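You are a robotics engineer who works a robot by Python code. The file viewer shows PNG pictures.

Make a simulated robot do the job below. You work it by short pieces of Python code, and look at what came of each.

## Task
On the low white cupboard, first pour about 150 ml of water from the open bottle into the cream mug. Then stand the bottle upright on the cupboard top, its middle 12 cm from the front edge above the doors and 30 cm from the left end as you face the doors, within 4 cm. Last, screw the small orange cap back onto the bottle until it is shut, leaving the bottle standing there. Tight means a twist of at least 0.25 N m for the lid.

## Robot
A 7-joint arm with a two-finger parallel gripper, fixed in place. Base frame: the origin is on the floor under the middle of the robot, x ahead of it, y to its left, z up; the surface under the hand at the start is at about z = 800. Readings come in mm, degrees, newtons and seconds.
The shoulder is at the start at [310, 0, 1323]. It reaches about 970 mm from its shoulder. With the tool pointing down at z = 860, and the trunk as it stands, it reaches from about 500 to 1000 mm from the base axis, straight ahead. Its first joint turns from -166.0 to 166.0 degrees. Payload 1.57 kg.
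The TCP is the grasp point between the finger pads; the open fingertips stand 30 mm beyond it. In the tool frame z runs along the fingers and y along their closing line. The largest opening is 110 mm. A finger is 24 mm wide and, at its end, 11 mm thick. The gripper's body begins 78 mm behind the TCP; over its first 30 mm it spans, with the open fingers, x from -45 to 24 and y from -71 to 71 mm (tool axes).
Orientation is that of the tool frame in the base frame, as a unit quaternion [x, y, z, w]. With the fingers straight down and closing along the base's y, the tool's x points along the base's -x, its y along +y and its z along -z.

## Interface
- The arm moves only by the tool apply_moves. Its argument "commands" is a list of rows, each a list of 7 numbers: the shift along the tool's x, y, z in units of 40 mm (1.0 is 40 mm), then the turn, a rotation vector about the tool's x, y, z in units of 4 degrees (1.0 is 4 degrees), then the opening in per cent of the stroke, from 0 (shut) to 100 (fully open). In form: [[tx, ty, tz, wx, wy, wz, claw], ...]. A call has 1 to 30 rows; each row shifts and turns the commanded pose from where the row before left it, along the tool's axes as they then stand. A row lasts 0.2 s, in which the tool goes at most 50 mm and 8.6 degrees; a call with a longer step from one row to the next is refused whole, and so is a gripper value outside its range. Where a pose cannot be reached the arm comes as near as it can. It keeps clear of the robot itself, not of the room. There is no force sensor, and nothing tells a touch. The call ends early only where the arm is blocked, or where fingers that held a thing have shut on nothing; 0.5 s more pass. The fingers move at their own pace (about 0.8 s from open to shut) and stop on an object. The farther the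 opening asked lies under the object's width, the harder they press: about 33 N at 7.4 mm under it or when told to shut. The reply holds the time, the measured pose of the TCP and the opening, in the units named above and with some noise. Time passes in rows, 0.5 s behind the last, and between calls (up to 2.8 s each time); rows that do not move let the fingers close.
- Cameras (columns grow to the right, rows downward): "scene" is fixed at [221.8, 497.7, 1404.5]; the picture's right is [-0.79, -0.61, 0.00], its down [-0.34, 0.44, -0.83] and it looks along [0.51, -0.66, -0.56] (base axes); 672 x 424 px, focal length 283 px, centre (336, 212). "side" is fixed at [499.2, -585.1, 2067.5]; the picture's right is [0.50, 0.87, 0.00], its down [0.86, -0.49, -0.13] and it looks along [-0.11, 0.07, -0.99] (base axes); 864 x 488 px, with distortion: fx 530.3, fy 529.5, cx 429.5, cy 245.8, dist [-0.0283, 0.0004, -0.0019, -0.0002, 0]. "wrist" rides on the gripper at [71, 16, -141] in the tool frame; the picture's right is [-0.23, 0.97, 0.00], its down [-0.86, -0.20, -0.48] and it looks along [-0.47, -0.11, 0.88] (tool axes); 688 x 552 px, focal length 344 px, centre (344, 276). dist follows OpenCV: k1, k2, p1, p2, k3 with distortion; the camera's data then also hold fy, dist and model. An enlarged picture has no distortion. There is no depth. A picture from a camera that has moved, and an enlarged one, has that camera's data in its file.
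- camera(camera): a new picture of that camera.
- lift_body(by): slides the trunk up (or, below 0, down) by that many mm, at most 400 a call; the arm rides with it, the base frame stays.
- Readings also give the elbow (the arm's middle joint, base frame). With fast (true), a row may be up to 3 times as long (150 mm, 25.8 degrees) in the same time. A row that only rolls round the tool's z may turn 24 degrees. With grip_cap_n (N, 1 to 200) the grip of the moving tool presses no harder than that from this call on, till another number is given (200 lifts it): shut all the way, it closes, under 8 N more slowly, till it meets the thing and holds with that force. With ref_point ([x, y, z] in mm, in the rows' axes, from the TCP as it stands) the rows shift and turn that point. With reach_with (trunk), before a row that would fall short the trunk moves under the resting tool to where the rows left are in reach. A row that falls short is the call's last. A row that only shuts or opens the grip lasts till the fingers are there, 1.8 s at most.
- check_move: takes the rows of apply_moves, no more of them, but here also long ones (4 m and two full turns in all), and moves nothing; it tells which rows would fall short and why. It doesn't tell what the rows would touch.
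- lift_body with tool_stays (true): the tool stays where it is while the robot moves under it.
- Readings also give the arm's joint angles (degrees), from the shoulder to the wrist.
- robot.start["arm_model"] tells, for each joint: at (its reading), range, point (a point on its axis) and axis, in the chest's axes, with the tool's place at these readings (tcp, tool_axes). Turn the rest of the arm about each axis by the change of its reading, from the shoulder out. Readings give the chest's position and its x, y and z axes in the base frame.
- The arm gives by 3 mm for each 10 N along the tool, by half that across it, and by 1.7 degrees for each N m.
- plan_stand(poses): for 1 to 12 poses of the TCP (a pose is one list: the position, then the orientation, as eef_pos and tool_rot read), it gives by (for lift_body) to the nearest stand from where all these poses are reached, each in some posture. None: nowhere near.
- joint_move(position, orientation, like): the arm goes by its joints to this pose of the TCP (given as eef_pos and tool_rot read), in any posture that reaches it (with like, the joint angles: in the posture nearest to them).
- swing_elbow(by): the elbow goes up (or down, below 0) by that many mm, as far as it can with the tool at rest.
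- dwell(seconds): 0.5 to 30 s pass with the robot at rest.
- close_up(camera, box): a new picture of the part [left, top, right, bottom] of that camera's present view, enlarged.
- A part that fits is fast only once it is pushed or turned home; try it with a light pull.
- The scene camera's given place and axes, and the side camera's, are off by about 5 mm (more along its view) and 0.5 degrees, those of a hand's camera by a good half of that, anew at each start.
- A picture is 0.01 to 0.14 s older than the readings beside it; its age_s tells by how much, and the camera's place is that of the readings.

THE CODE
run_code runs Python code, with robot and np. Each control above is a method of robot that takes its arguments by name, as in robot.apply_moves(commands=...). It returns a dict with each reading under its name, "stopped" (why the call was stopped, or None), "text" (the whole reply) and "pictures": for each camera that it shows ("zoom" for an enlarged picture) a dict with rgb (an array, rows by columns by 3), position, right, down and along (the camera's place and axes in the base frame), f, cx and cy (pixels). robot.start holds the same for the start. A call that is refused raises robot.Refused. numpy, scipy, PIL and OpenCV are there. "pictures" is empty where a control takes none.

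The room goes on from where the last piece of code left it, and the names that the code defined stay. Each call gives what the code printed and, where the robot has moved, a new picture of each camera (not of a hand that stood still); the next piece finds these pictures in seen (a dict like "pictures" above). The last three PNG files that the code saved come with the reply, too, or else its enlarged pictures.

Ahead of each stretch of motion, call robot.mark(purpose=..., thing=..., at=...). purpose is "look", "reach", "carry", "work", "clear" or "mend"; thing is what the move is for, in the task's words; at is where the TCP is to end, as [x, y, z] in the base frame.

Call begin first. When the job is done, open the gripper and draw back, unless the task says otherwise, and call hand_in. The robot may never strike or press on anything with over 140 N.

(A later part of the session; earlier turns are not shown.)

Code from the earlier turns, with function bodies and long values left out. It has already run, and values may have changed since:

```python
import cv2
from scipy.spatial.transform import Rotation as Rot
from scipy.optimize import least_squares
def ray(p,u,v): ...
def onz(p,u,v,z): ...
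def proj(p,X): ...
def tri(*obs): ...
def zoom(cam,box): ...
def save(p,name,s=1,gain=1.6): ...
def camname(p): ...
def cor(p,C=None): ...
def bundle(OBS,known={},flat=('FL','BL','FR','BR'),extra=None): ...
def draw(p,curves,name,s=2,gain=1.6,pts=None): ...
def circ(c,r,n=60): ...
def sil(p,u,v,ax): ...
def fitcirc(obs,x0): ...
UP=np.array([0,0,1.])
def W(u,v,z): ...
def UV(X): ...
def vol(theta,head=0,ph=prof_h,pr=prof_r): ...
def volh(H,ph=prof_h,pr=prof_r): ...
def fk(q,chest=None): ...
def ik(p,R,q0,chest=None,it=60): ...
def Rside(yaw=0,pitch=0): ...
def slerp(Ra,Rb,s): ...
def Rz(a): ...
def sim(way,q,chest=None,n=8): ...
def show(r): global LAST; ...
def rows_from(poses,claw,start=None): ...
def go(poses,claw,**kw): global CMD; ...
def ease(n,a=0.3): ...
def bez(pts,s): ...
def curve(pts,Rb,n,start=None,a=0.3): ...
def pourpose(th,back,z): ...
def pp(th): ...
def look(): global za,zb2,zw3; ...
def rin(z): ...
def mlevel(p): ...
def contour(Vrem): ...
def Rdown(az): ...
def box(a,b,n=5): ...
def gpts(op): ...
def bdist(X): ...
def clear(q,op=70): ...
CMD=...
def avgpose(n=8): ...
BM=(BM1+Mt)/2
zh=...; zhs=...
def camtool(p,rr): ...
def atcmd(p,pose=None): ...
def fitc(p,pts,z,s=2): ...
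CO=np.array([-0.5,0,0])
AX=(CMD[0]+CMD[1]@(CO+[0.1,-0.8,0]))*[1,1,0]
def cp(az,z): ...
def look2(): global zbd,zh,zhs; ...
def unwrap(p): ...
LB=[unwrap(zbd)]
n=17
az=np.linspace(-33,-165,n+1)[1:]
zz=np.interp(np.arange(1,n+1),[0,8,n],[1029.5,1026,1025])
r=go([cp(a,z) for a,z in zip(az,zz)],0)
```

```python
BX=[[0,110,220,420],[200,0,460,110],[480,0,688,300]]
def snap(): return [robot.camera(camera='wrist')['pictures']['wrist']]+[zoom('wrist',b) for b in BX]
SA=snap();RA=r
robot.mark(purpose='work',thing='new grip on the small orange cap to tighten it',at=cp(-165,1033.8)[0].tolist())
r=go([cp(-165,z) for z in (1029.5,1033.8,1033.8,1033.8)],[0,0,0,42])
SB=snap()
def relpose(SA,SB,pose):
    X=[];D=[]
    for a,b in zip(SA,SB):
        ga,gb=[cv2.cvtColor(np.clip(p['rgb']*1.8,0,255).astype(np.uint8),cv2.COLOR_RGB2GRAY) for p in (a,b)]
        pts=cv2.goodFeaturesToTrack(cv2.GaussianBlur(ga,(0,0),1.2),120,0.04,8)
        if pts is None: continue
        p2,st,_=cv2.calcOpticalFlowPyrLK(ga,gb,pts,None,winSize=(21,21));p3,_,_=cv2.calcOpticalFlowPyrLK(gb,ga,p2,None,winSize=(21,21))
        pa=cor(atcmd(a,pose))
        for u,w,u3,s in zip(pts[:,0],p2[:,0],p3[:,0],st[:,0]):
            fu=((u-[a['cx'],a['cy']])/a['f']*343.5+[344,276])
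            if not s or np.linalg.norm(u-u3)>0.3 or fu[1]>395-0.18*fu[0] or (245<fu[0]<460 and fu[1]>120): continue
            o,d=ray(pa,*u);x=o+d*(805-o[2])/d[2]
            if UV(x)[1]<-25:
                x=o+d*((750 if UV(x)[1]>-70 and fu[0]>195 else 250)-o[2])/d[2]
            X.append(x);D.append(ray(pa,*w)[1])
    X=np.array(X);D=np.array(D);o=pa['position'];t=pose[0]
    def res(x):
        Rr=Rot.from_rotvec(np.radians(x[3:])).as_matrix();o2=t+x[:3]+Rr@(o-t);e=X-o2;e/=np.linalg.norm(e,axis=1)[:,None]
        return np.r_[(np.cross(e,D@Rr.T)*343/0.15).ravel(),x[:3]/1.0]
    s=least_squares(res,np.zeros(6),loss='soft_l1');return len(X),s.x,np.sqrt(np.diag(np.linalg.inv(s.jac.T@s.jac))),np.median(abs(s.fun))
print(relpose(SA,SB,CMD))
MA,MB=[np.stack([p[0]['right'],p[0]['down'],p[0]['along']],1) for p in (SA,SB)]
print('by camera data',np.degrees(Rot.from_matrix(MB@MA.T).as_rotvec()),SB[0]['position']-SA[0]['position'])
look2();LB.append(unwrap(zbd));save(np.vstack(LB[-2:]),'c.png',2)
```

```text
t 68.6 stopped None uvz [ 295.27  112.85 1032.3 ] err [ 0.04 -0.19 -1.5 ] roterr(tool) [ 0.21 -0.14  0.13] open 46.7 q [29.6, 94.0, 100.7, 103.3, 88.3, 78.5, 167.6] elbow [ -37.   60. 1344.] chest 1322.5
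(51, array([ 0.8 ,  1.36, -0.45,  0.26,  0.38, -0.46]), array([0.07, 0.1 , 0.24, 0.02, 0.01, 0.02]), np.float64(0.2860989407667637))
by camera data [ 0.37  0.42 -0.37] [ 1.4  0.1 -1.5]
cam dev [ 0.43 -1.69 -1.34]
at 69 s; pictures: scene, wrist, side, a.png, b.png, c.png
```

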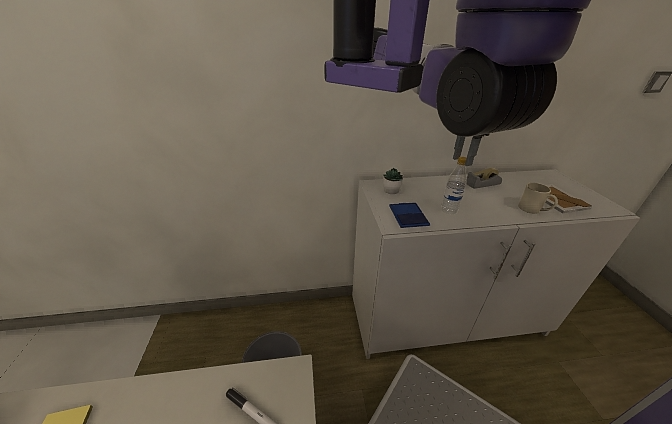

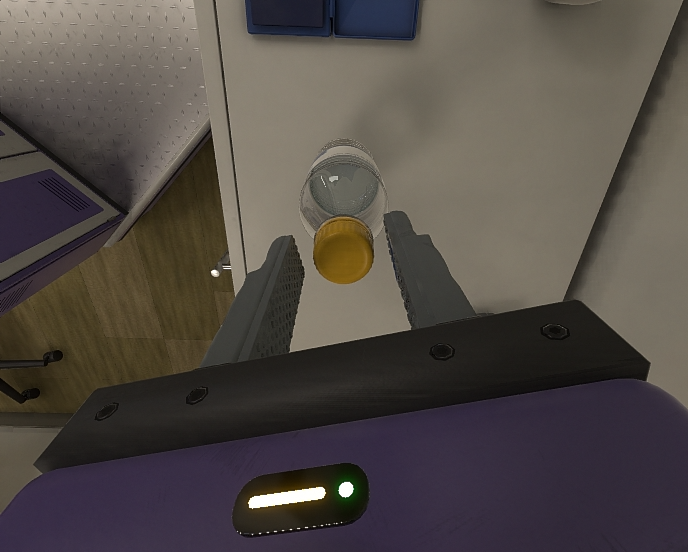

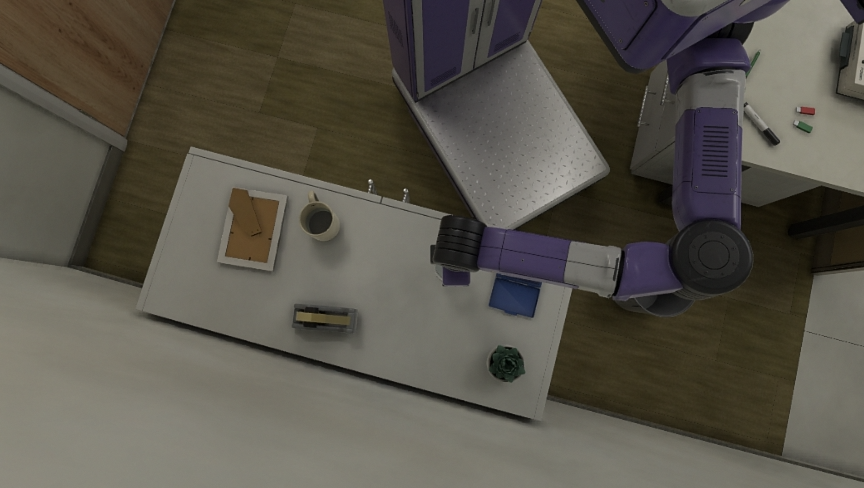

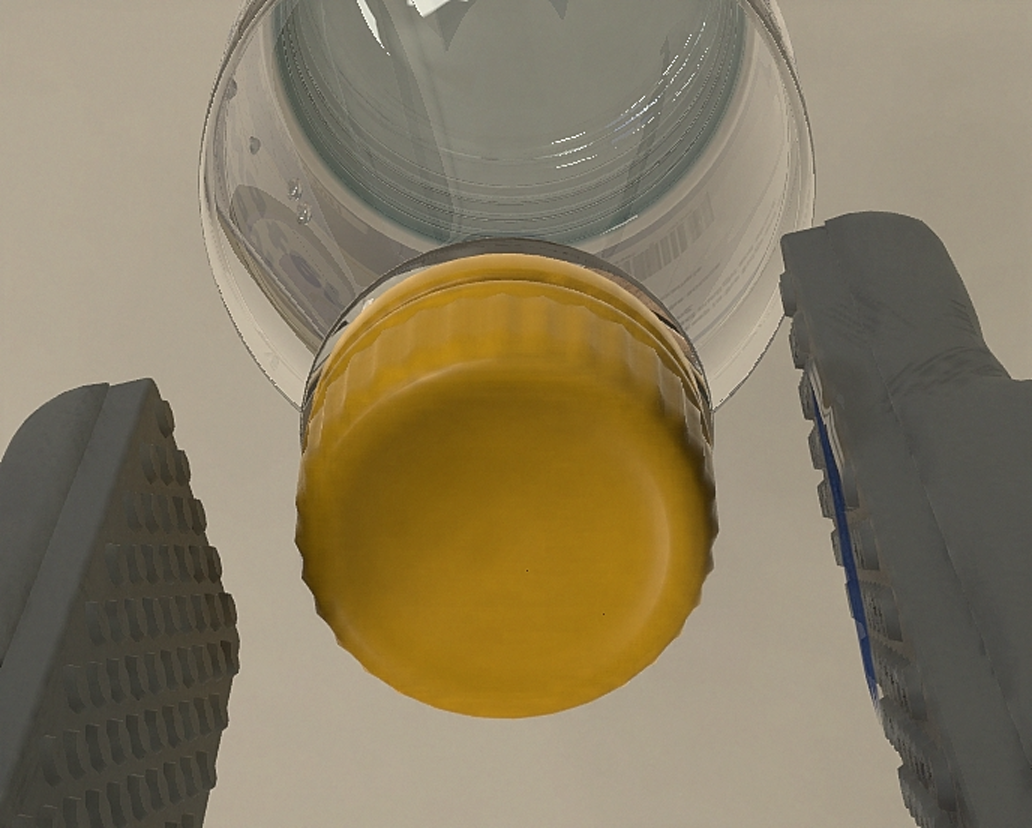

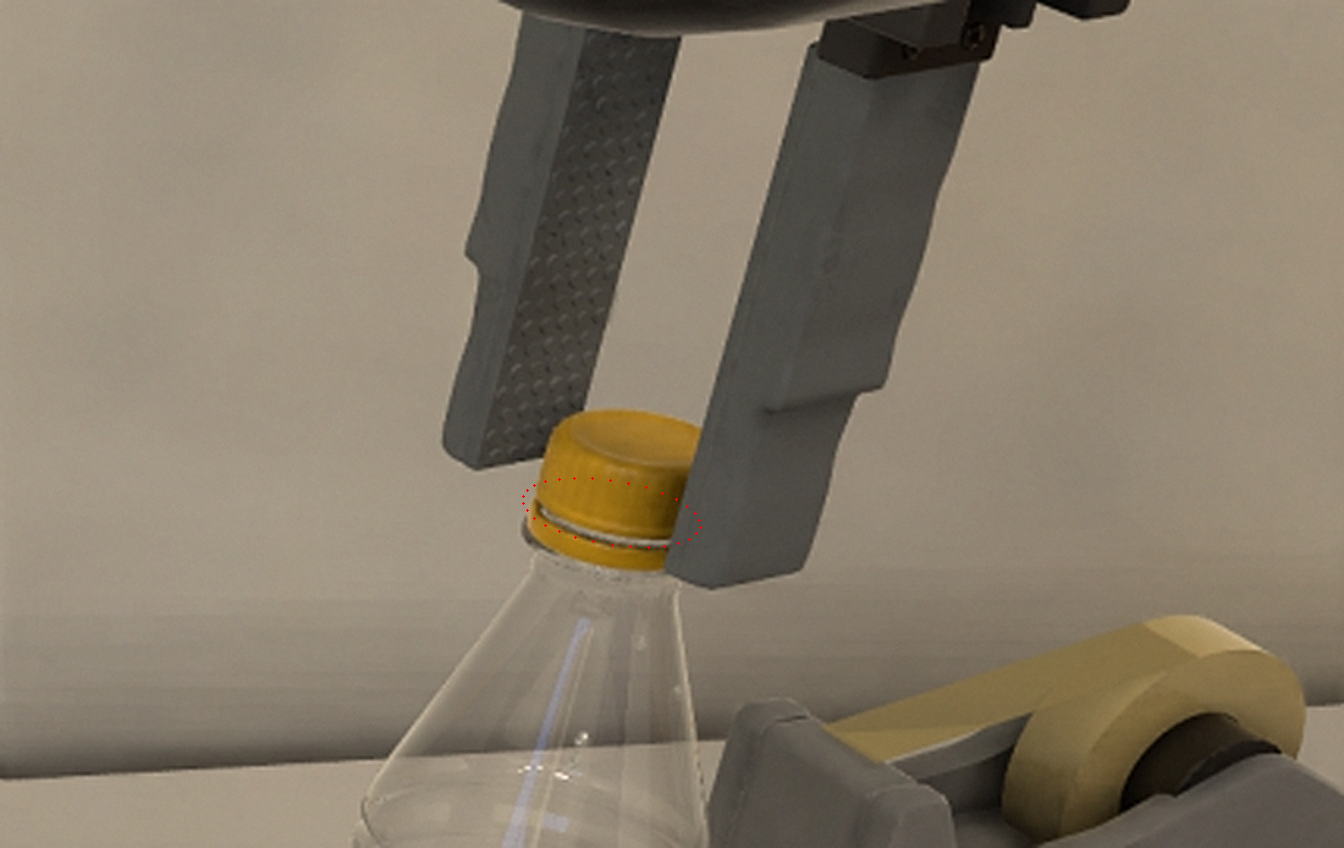

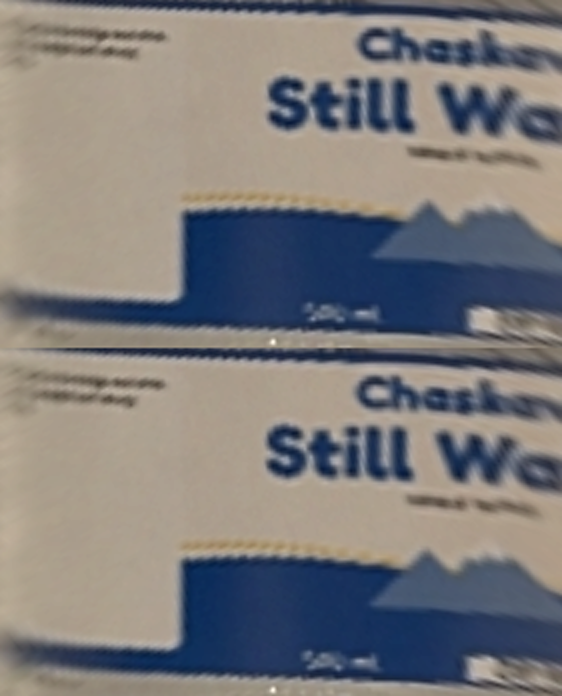

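```python
zhc=atcmd(zh)
c1=fitc(zhc,[(295,528),(315,611),(367,675),(455,712),(510,718),(592,700),(675,636),(713,570),(719,520)],CMD[0][2]-19.5,1.5);print(c1)
off=c1[0]*[1,1,0]-[-0.5,-0.55,0]
AX0=AX.copy();AX=(CMD[0]+CMD[1]@off)*[1,1,0];print(UV(AX0),UV(AX));CO=np.zeros(3)
robot.mark(purpose='work',thing='tighten the small orange cap',at=cp(-150,1019.5)[0].tolist())
ps=[cp(-157,1034.2),cp(-137,1034.2),cp(-115,1034.2),cp(-100,1034.2),cp(-100,1034.2),cp(-100,1034.2)]+[cp(-100,z) for z in (1030,1026,1022,1019.5)]
r=go(ps,[42]*5+[0]*5)
BM=AX+UP*1000
look2();LB.append(unwrap(zbd));ZH0=zh
```

```text
(array([-2.7 , -0.47, 19.5 ]), np.float64(15.66), np.float64(0.24))
[295.65 112.81   0.  ] [297.27 113.33   0.  ]
t 71.3 stopped None uvz [ 296.69  112.7  1033.1 ] err [-0.04  0.86 13.6 ] roterr(tool) [ 0.1  -0.05 -0.21] open 30.5 q [30.2, 94.5, 101.4, 102.7, 87.9, 77.8, 102.5] elbow [ -33.   61. 1346.] chest 1321.5
cam dev [ 1.77 -1.42 13.76]
at 71 s; pictures: scene, wrist, side, a.png, b.png, c.png
```

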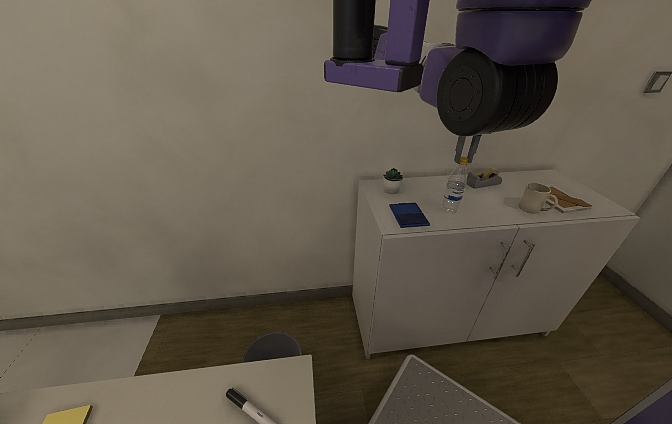

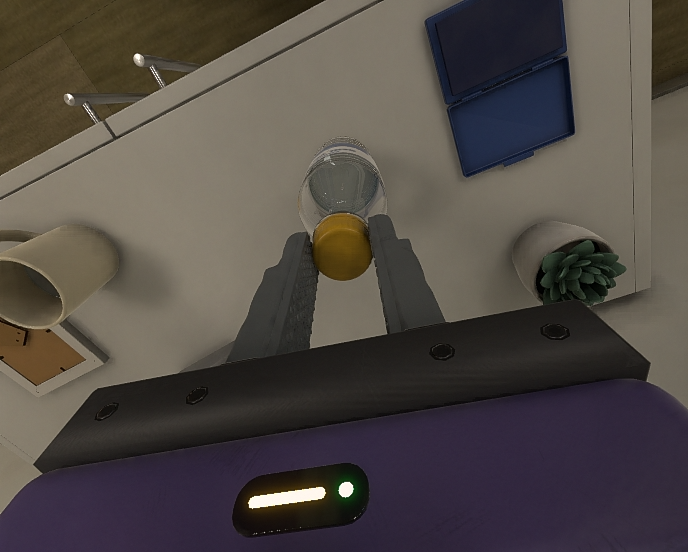

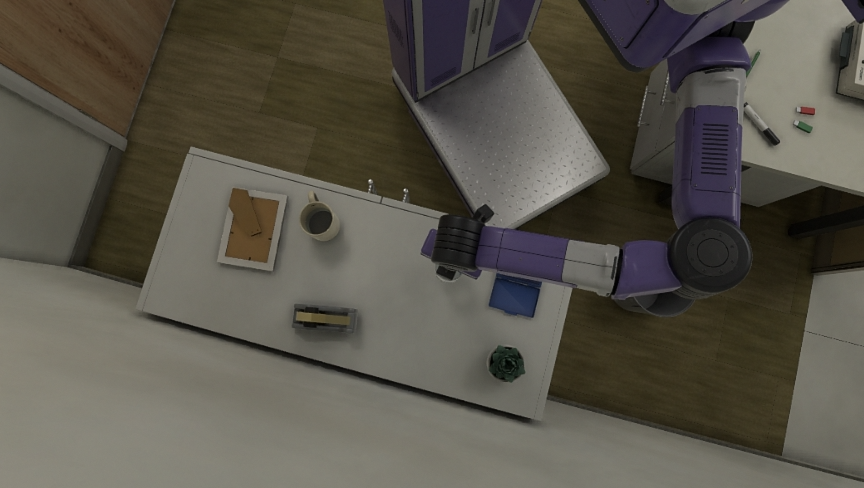

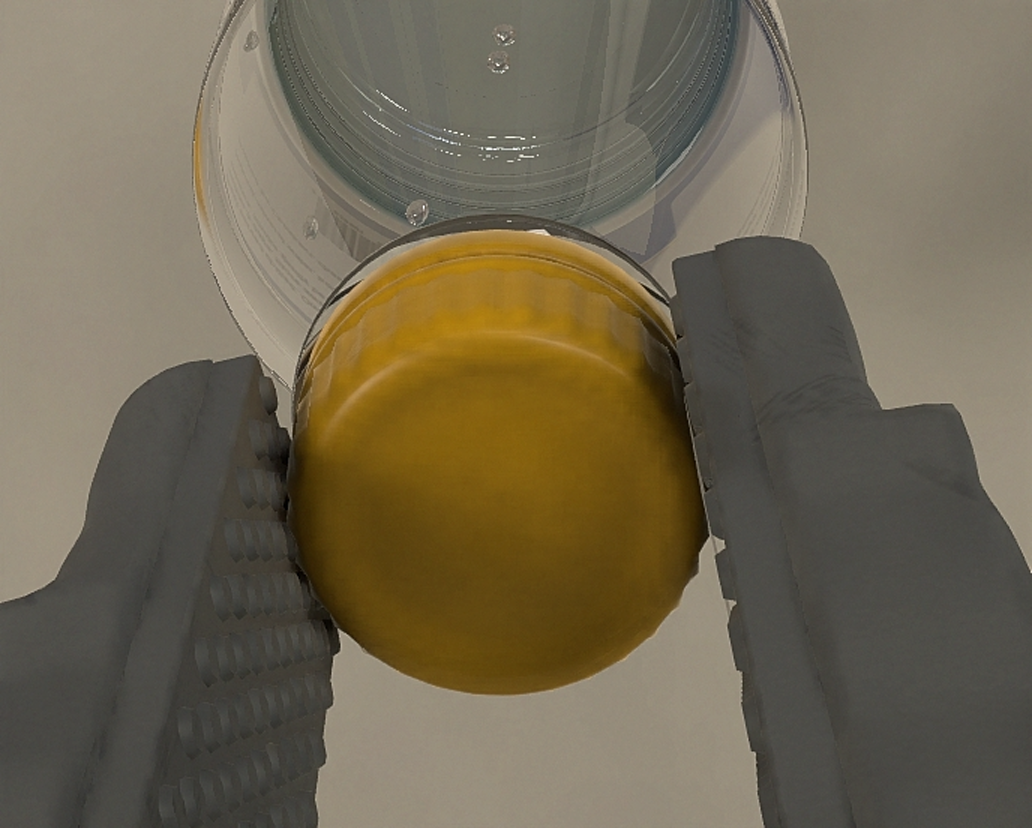

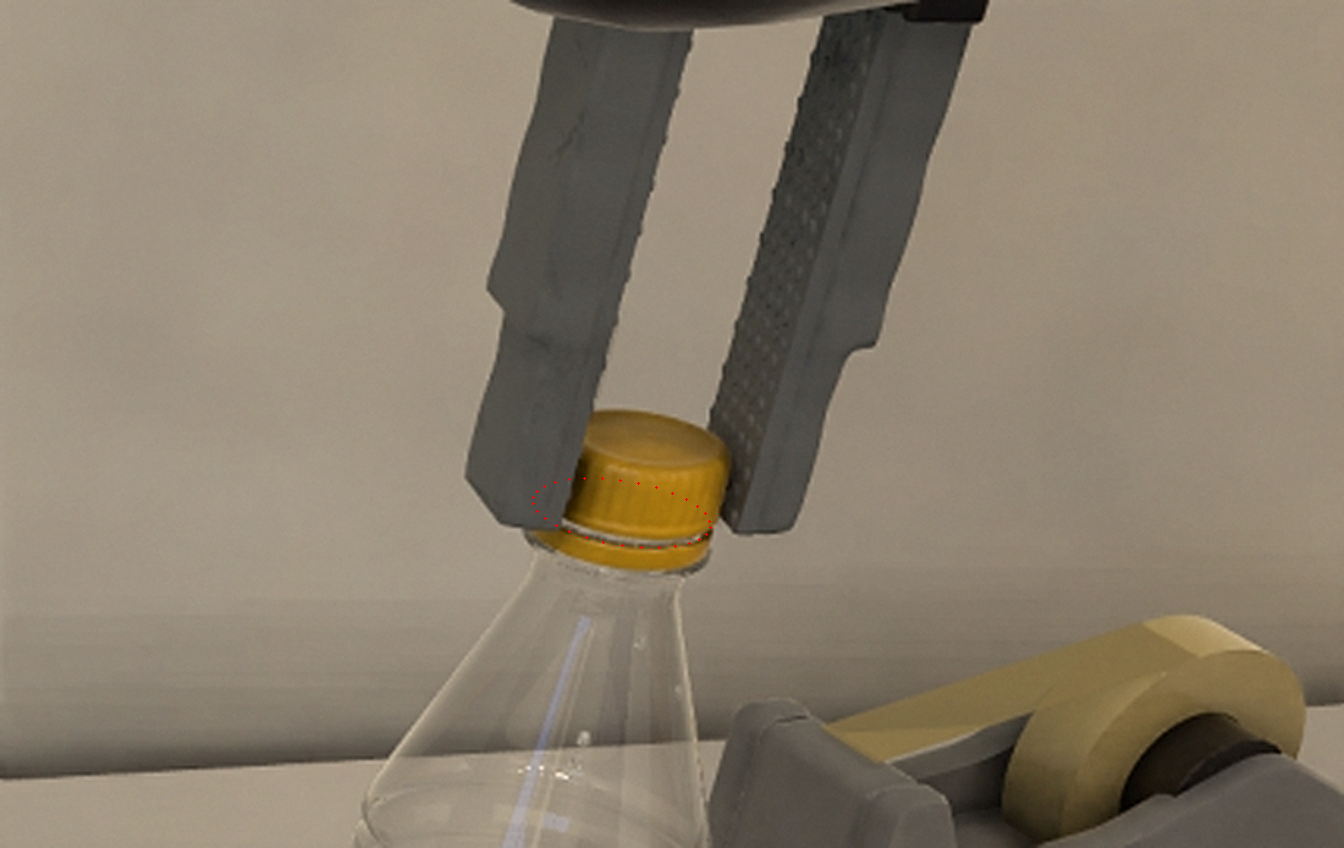

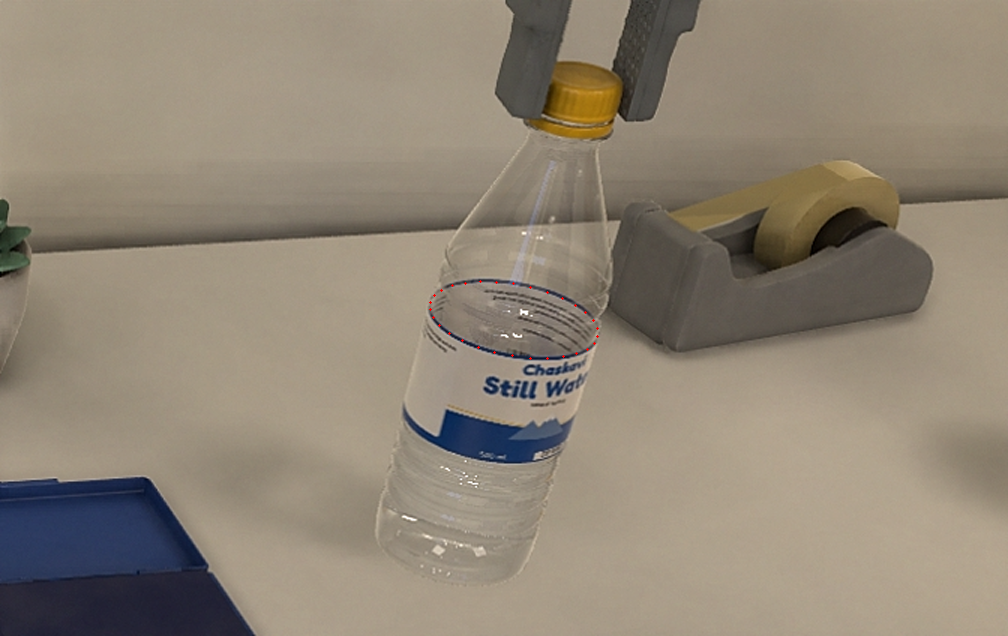

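```python
robot.mark(purpose='work',thing='tighten the small orange cap',at=cp(-140,1019.3)[0].tolist())
r=go([cp(a,1019.3) for a in np.linspace(-100,-140,11)[1:]],0)
SA=snap();RA=r
look2();LB.append(unwrap(zbd));save(np.vstack(LB[-2:]),'c.png',2)
```

```text
t 73.7 stopped None uvz [ 299.73  113.47 1033.8 ] err [-1.64 -1.84 14.5 ] roterr(tool) [ 0.06 -0.41 -0.74] open 30.5 q [30.2, 94.4, 101.2, 102.8, 88.2, 77.7, 141.8] elbow [ -31.   60. 1343.] chest 1321.2
cam dev [-2.44 -2.55 12.56]
at 74 s; pictures: scene, wrist, side, a.png, b.png, c.png
```

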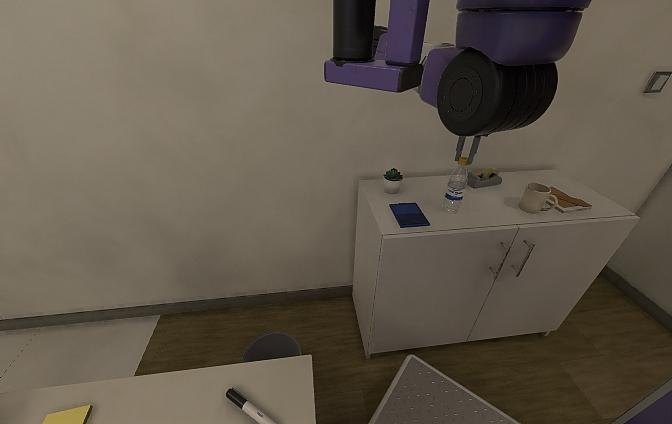

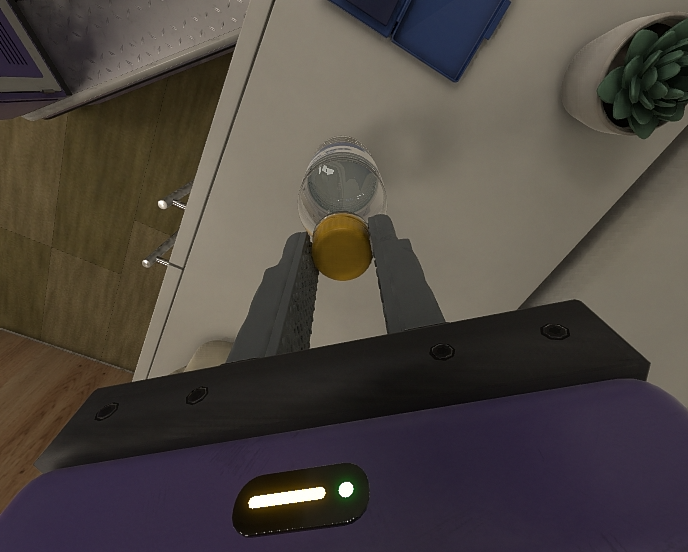

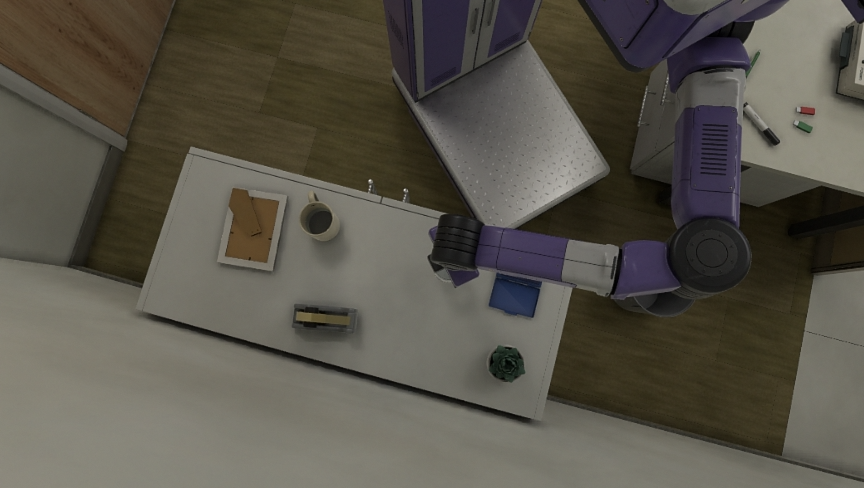

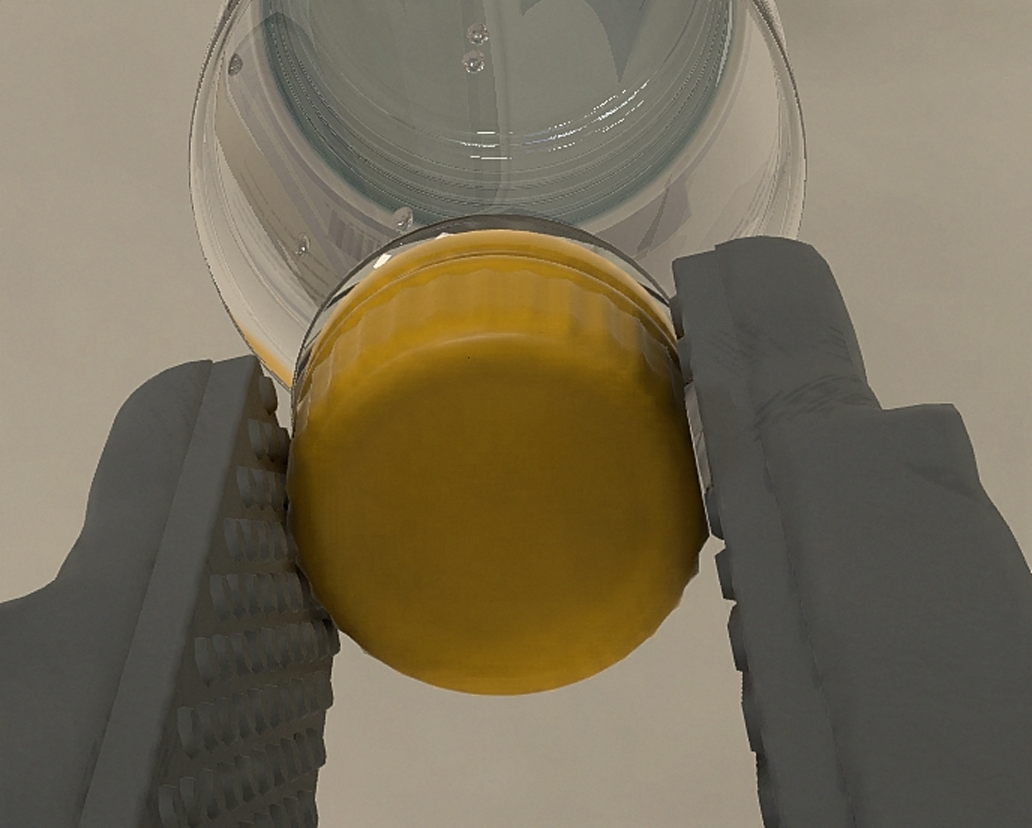

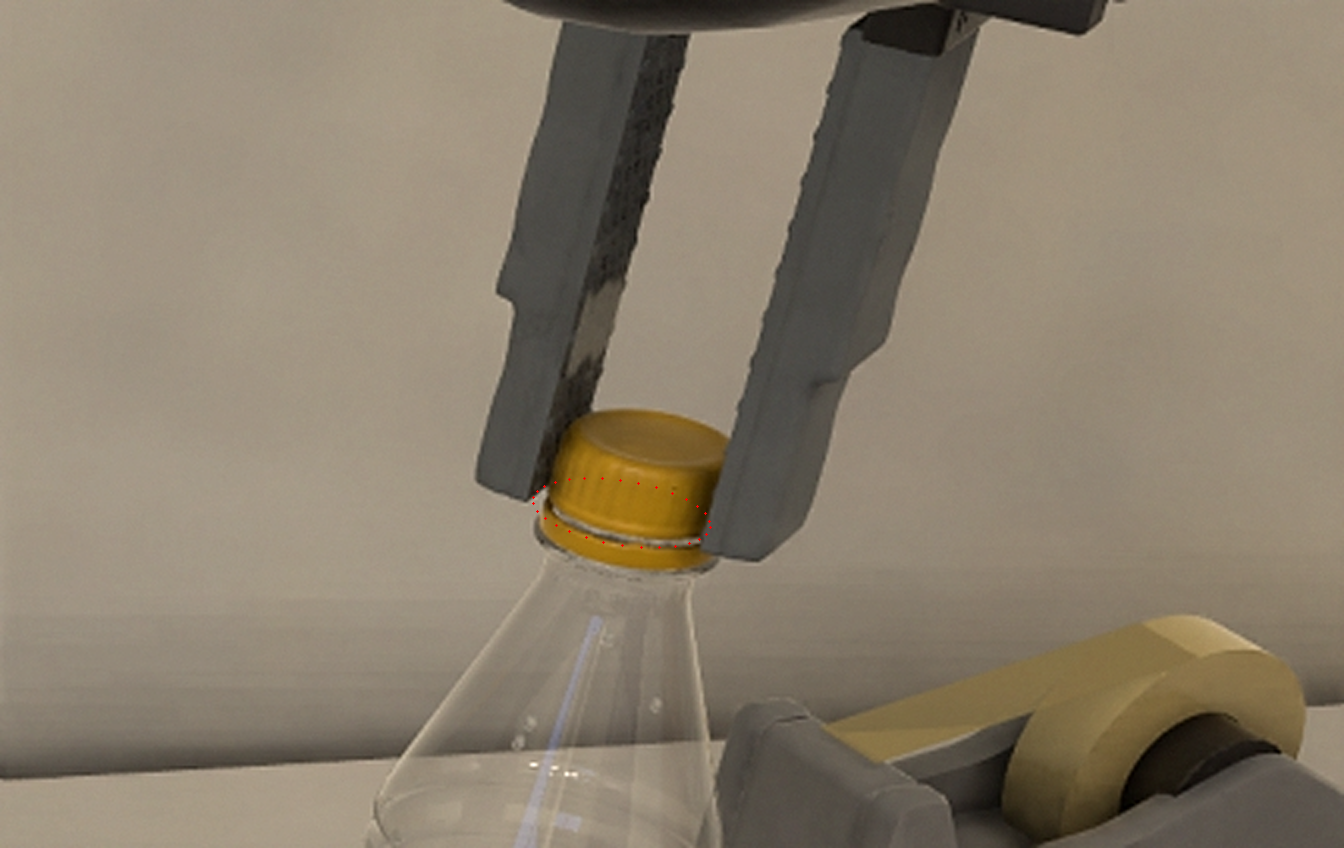

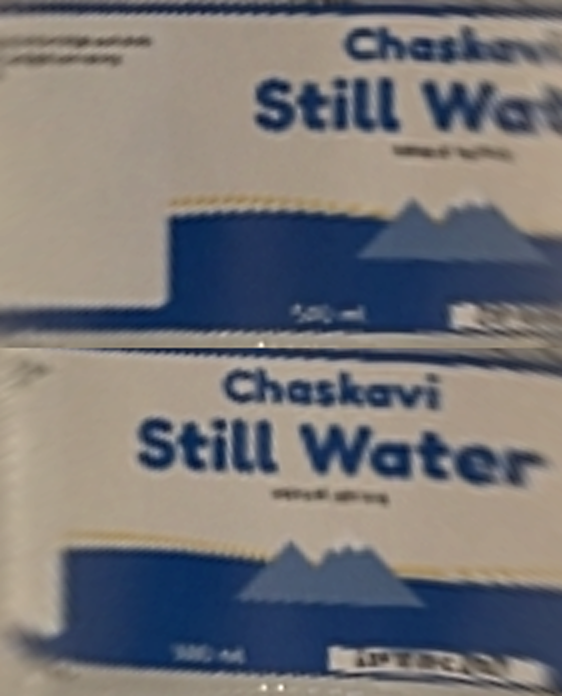

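```python
robot.mark(purpose='clear',thing='small orange cap and bottle',at=cp(-140,1035)[0].tolist())
r=go([cp(-140,z) for z in (1024,1029.5,1034.3,1034.3,1034.3)],[0,0,0,0,55])
SB=snap()
print(relpose(SA,SB,CMD))
zhs=zoom('scene',[440,148,487,178]);save(zhs,'a.png',2)
zh=zoom('wrist',[270,180,420,300]);save(zh,'b.png',1.5)
```

```text
t 75.1 stopped None uvz [ 297.33  113.48 1033.1 ] err [ 0.06 -0.14 -1.2 ] roterr(tool) [ 0.08 -0.08 -0.09] open 60.0 q [30.1, 94.6, 101.2, 102.9, 87.8, 78.0, 142.4] elbow [ -32.   62. 1346.] chest 1322.8
(122, array([ 1.18,  1.01,  1.29,  0.43, -0.09, -0.52]), array([0.1 , 0.1 , 0.08, 0.02, 0.01, 0.01]), np.float64(0.47151304211088607))
at 75 s; pictures: scene, wrist, side, a.png, b.png
```

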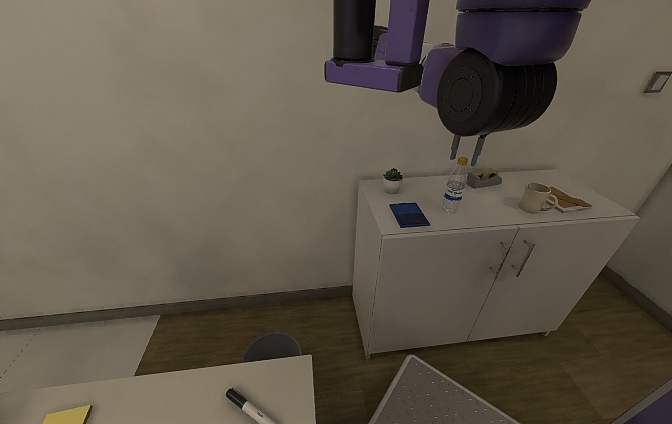

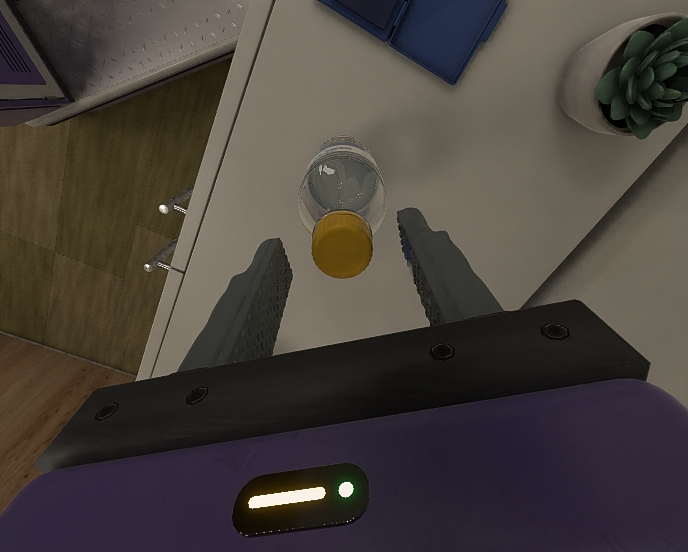

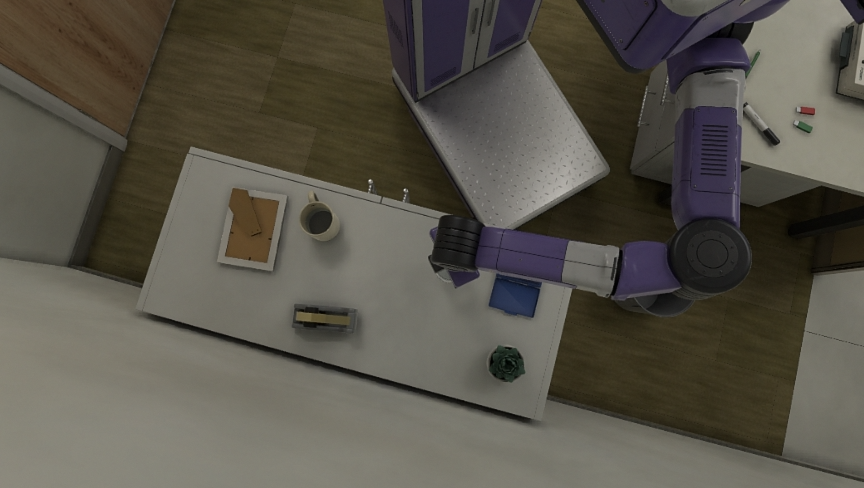

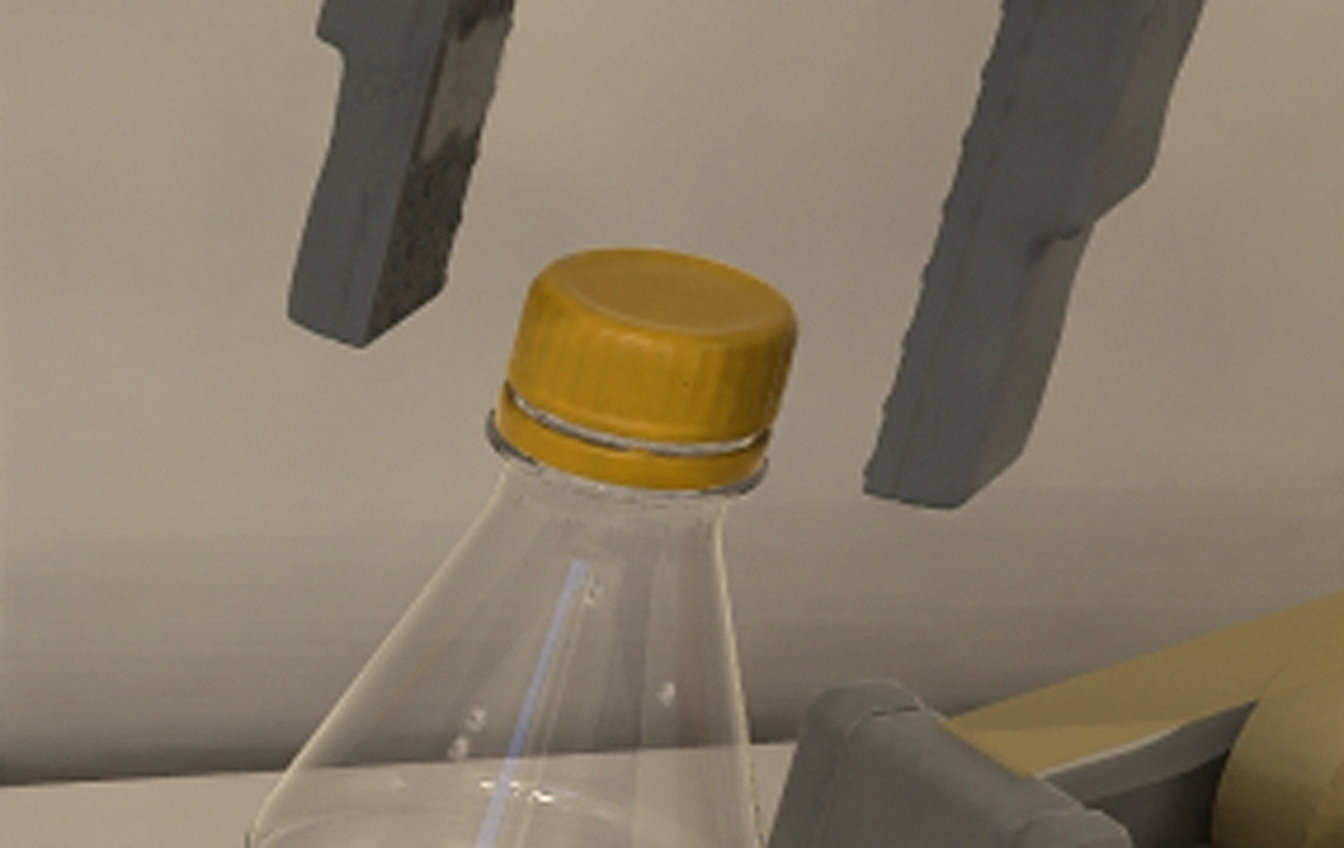

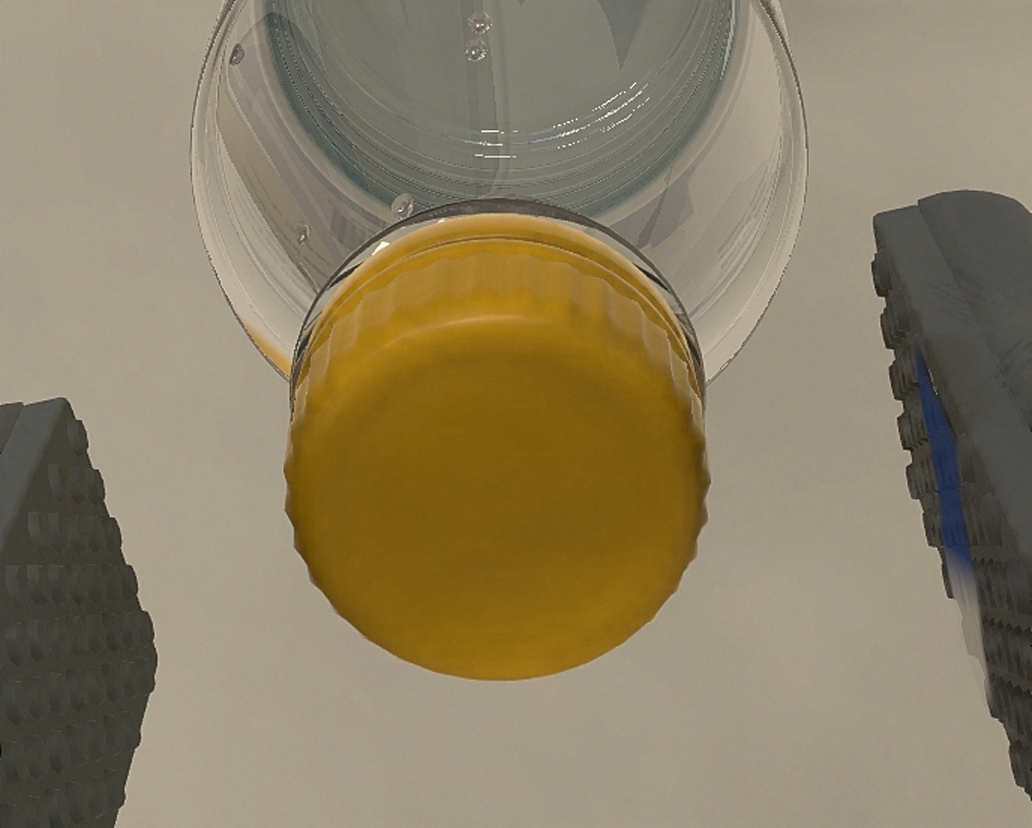

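```python
end=W(330,-20,1150)
robot.mark(purpose='clear',thing='bottle',at=end.tolist())
ps=curve([CMD[0]+UP*95,end],CMD[1],8)
r=go(ps,[70,85]+[100]*6)
zf=zoom('side',[180,150,600,400]);save(zf,'a.png',1.6)
zf2=zoom('scene',[370,140,600,250]);save(zf2,'b.png',2)
zf3=zoom('side',[405,240,501,294])
im=zf3['rgb'].astype(int);m=(im[...,0]-im[...,2]>60);ys,xs=np.nonzero(m)
print('bottle from left end / front edge',UV(onz(cor(zf3),xs.mean()+.5,ys.mean()+.5,1007)))
print('mug',mlevel(zoom('side',[270,190,366,244])))
```

```text
t 77.1 stopped None uvz [ 329.49  -20.73 1149.2 ] err [-0.16  0.88 -0.8 ] roterr(tool) [ 0.08 -0.08 -0.09] open 109.3 q [34.2, 105.6, 89.2, 119.9, 76.0, 83.0, 121.4] elbow [  -4.   53. 1427.] chest 1322.9
bottle from left end / front edge [ 296.74  113.38 1007.  ]
mug (np.float64(842.25), 143, np.float64(5.2))
at 77 s; pictures: scene, wrist, side, a.png, b.png
```

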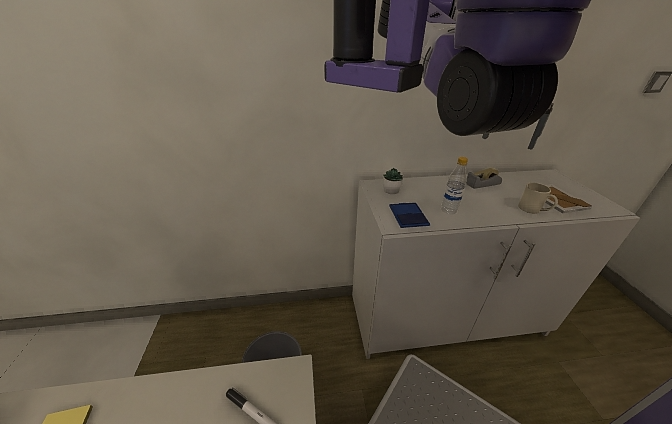

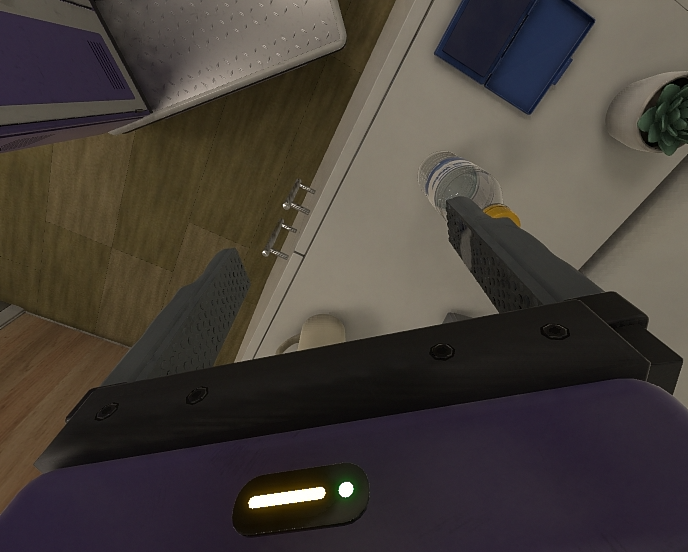

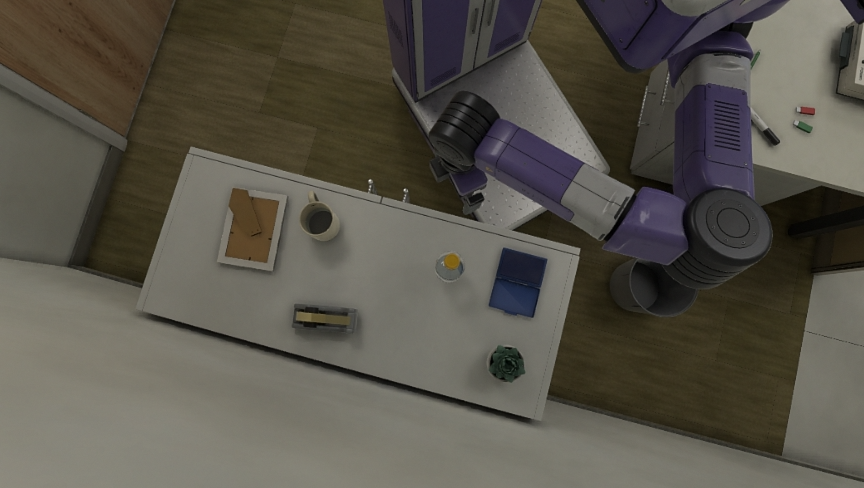

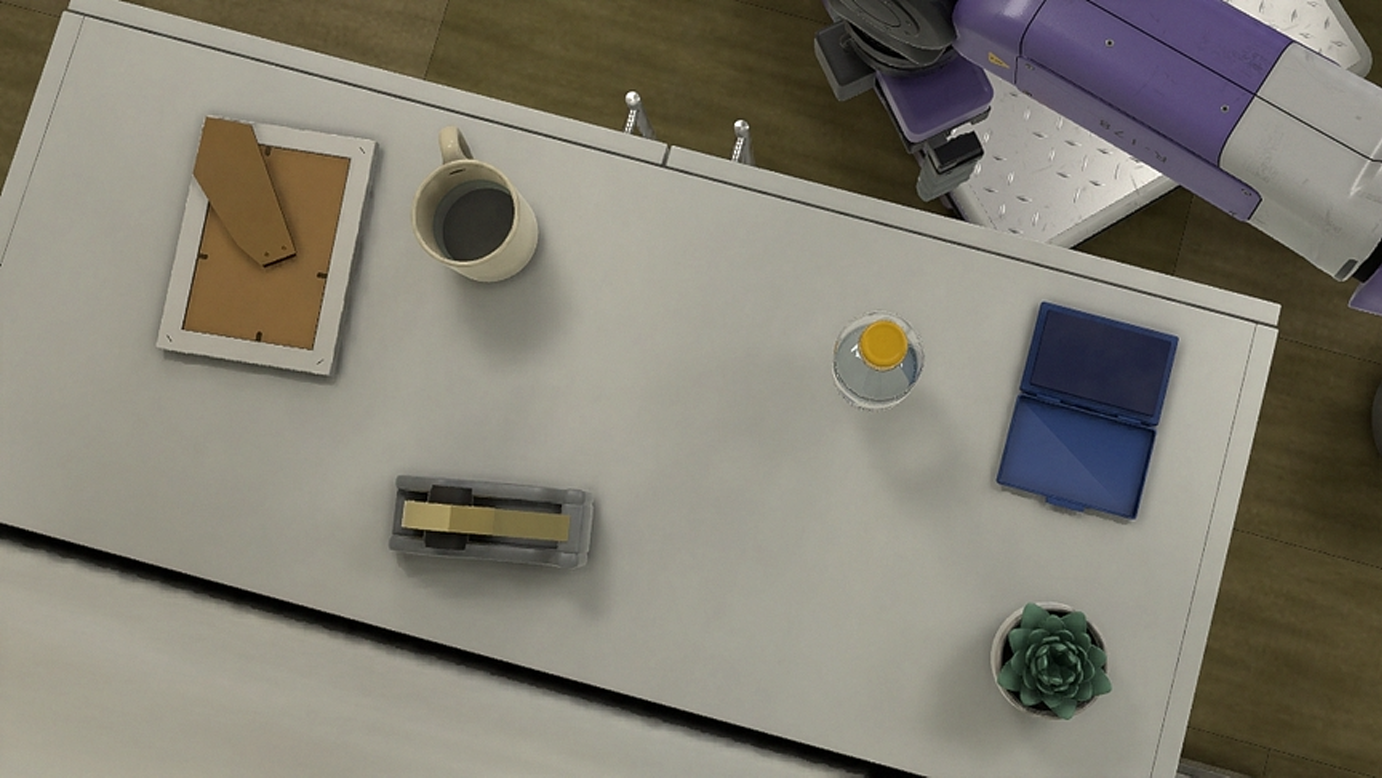

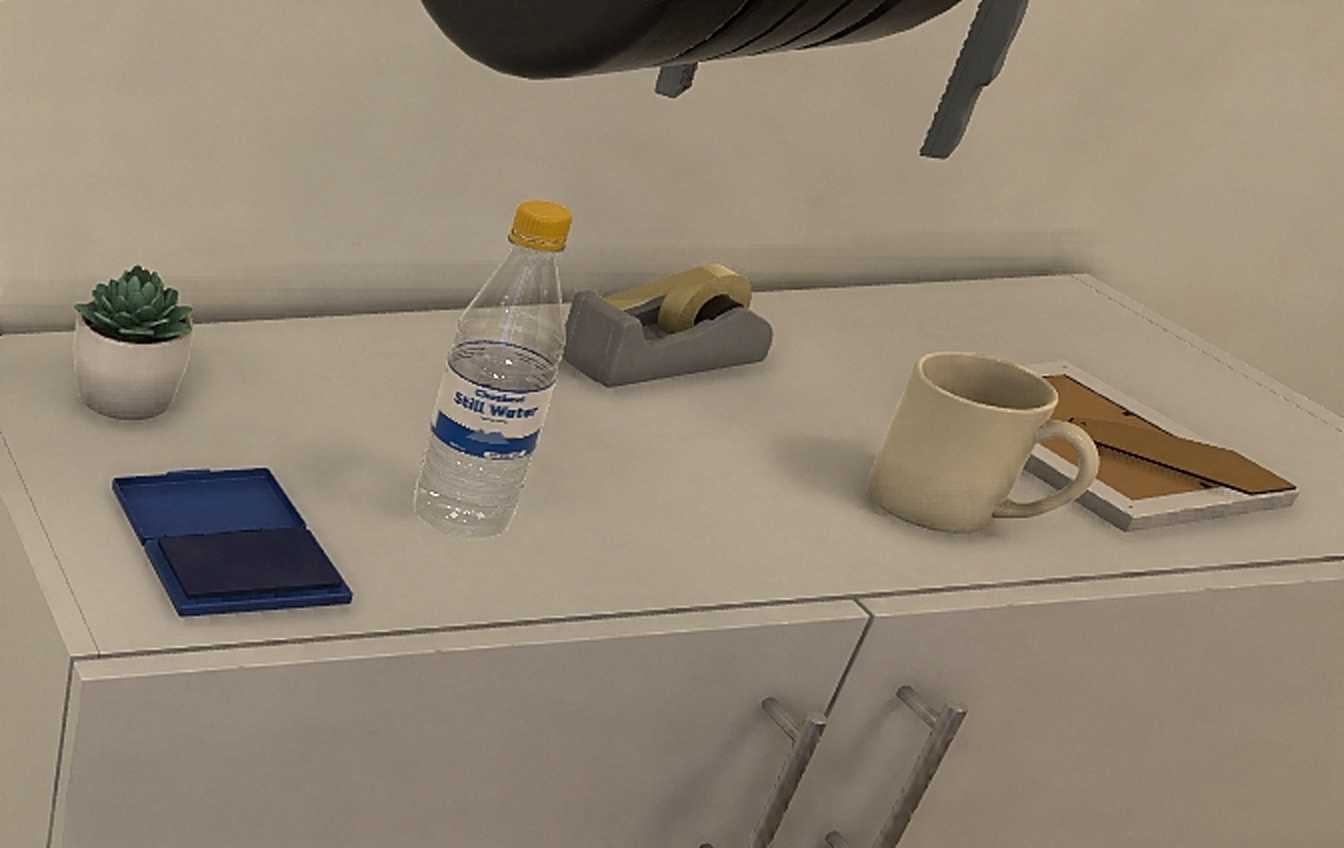

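Request:
hand_in()

```text
Handed in.
```

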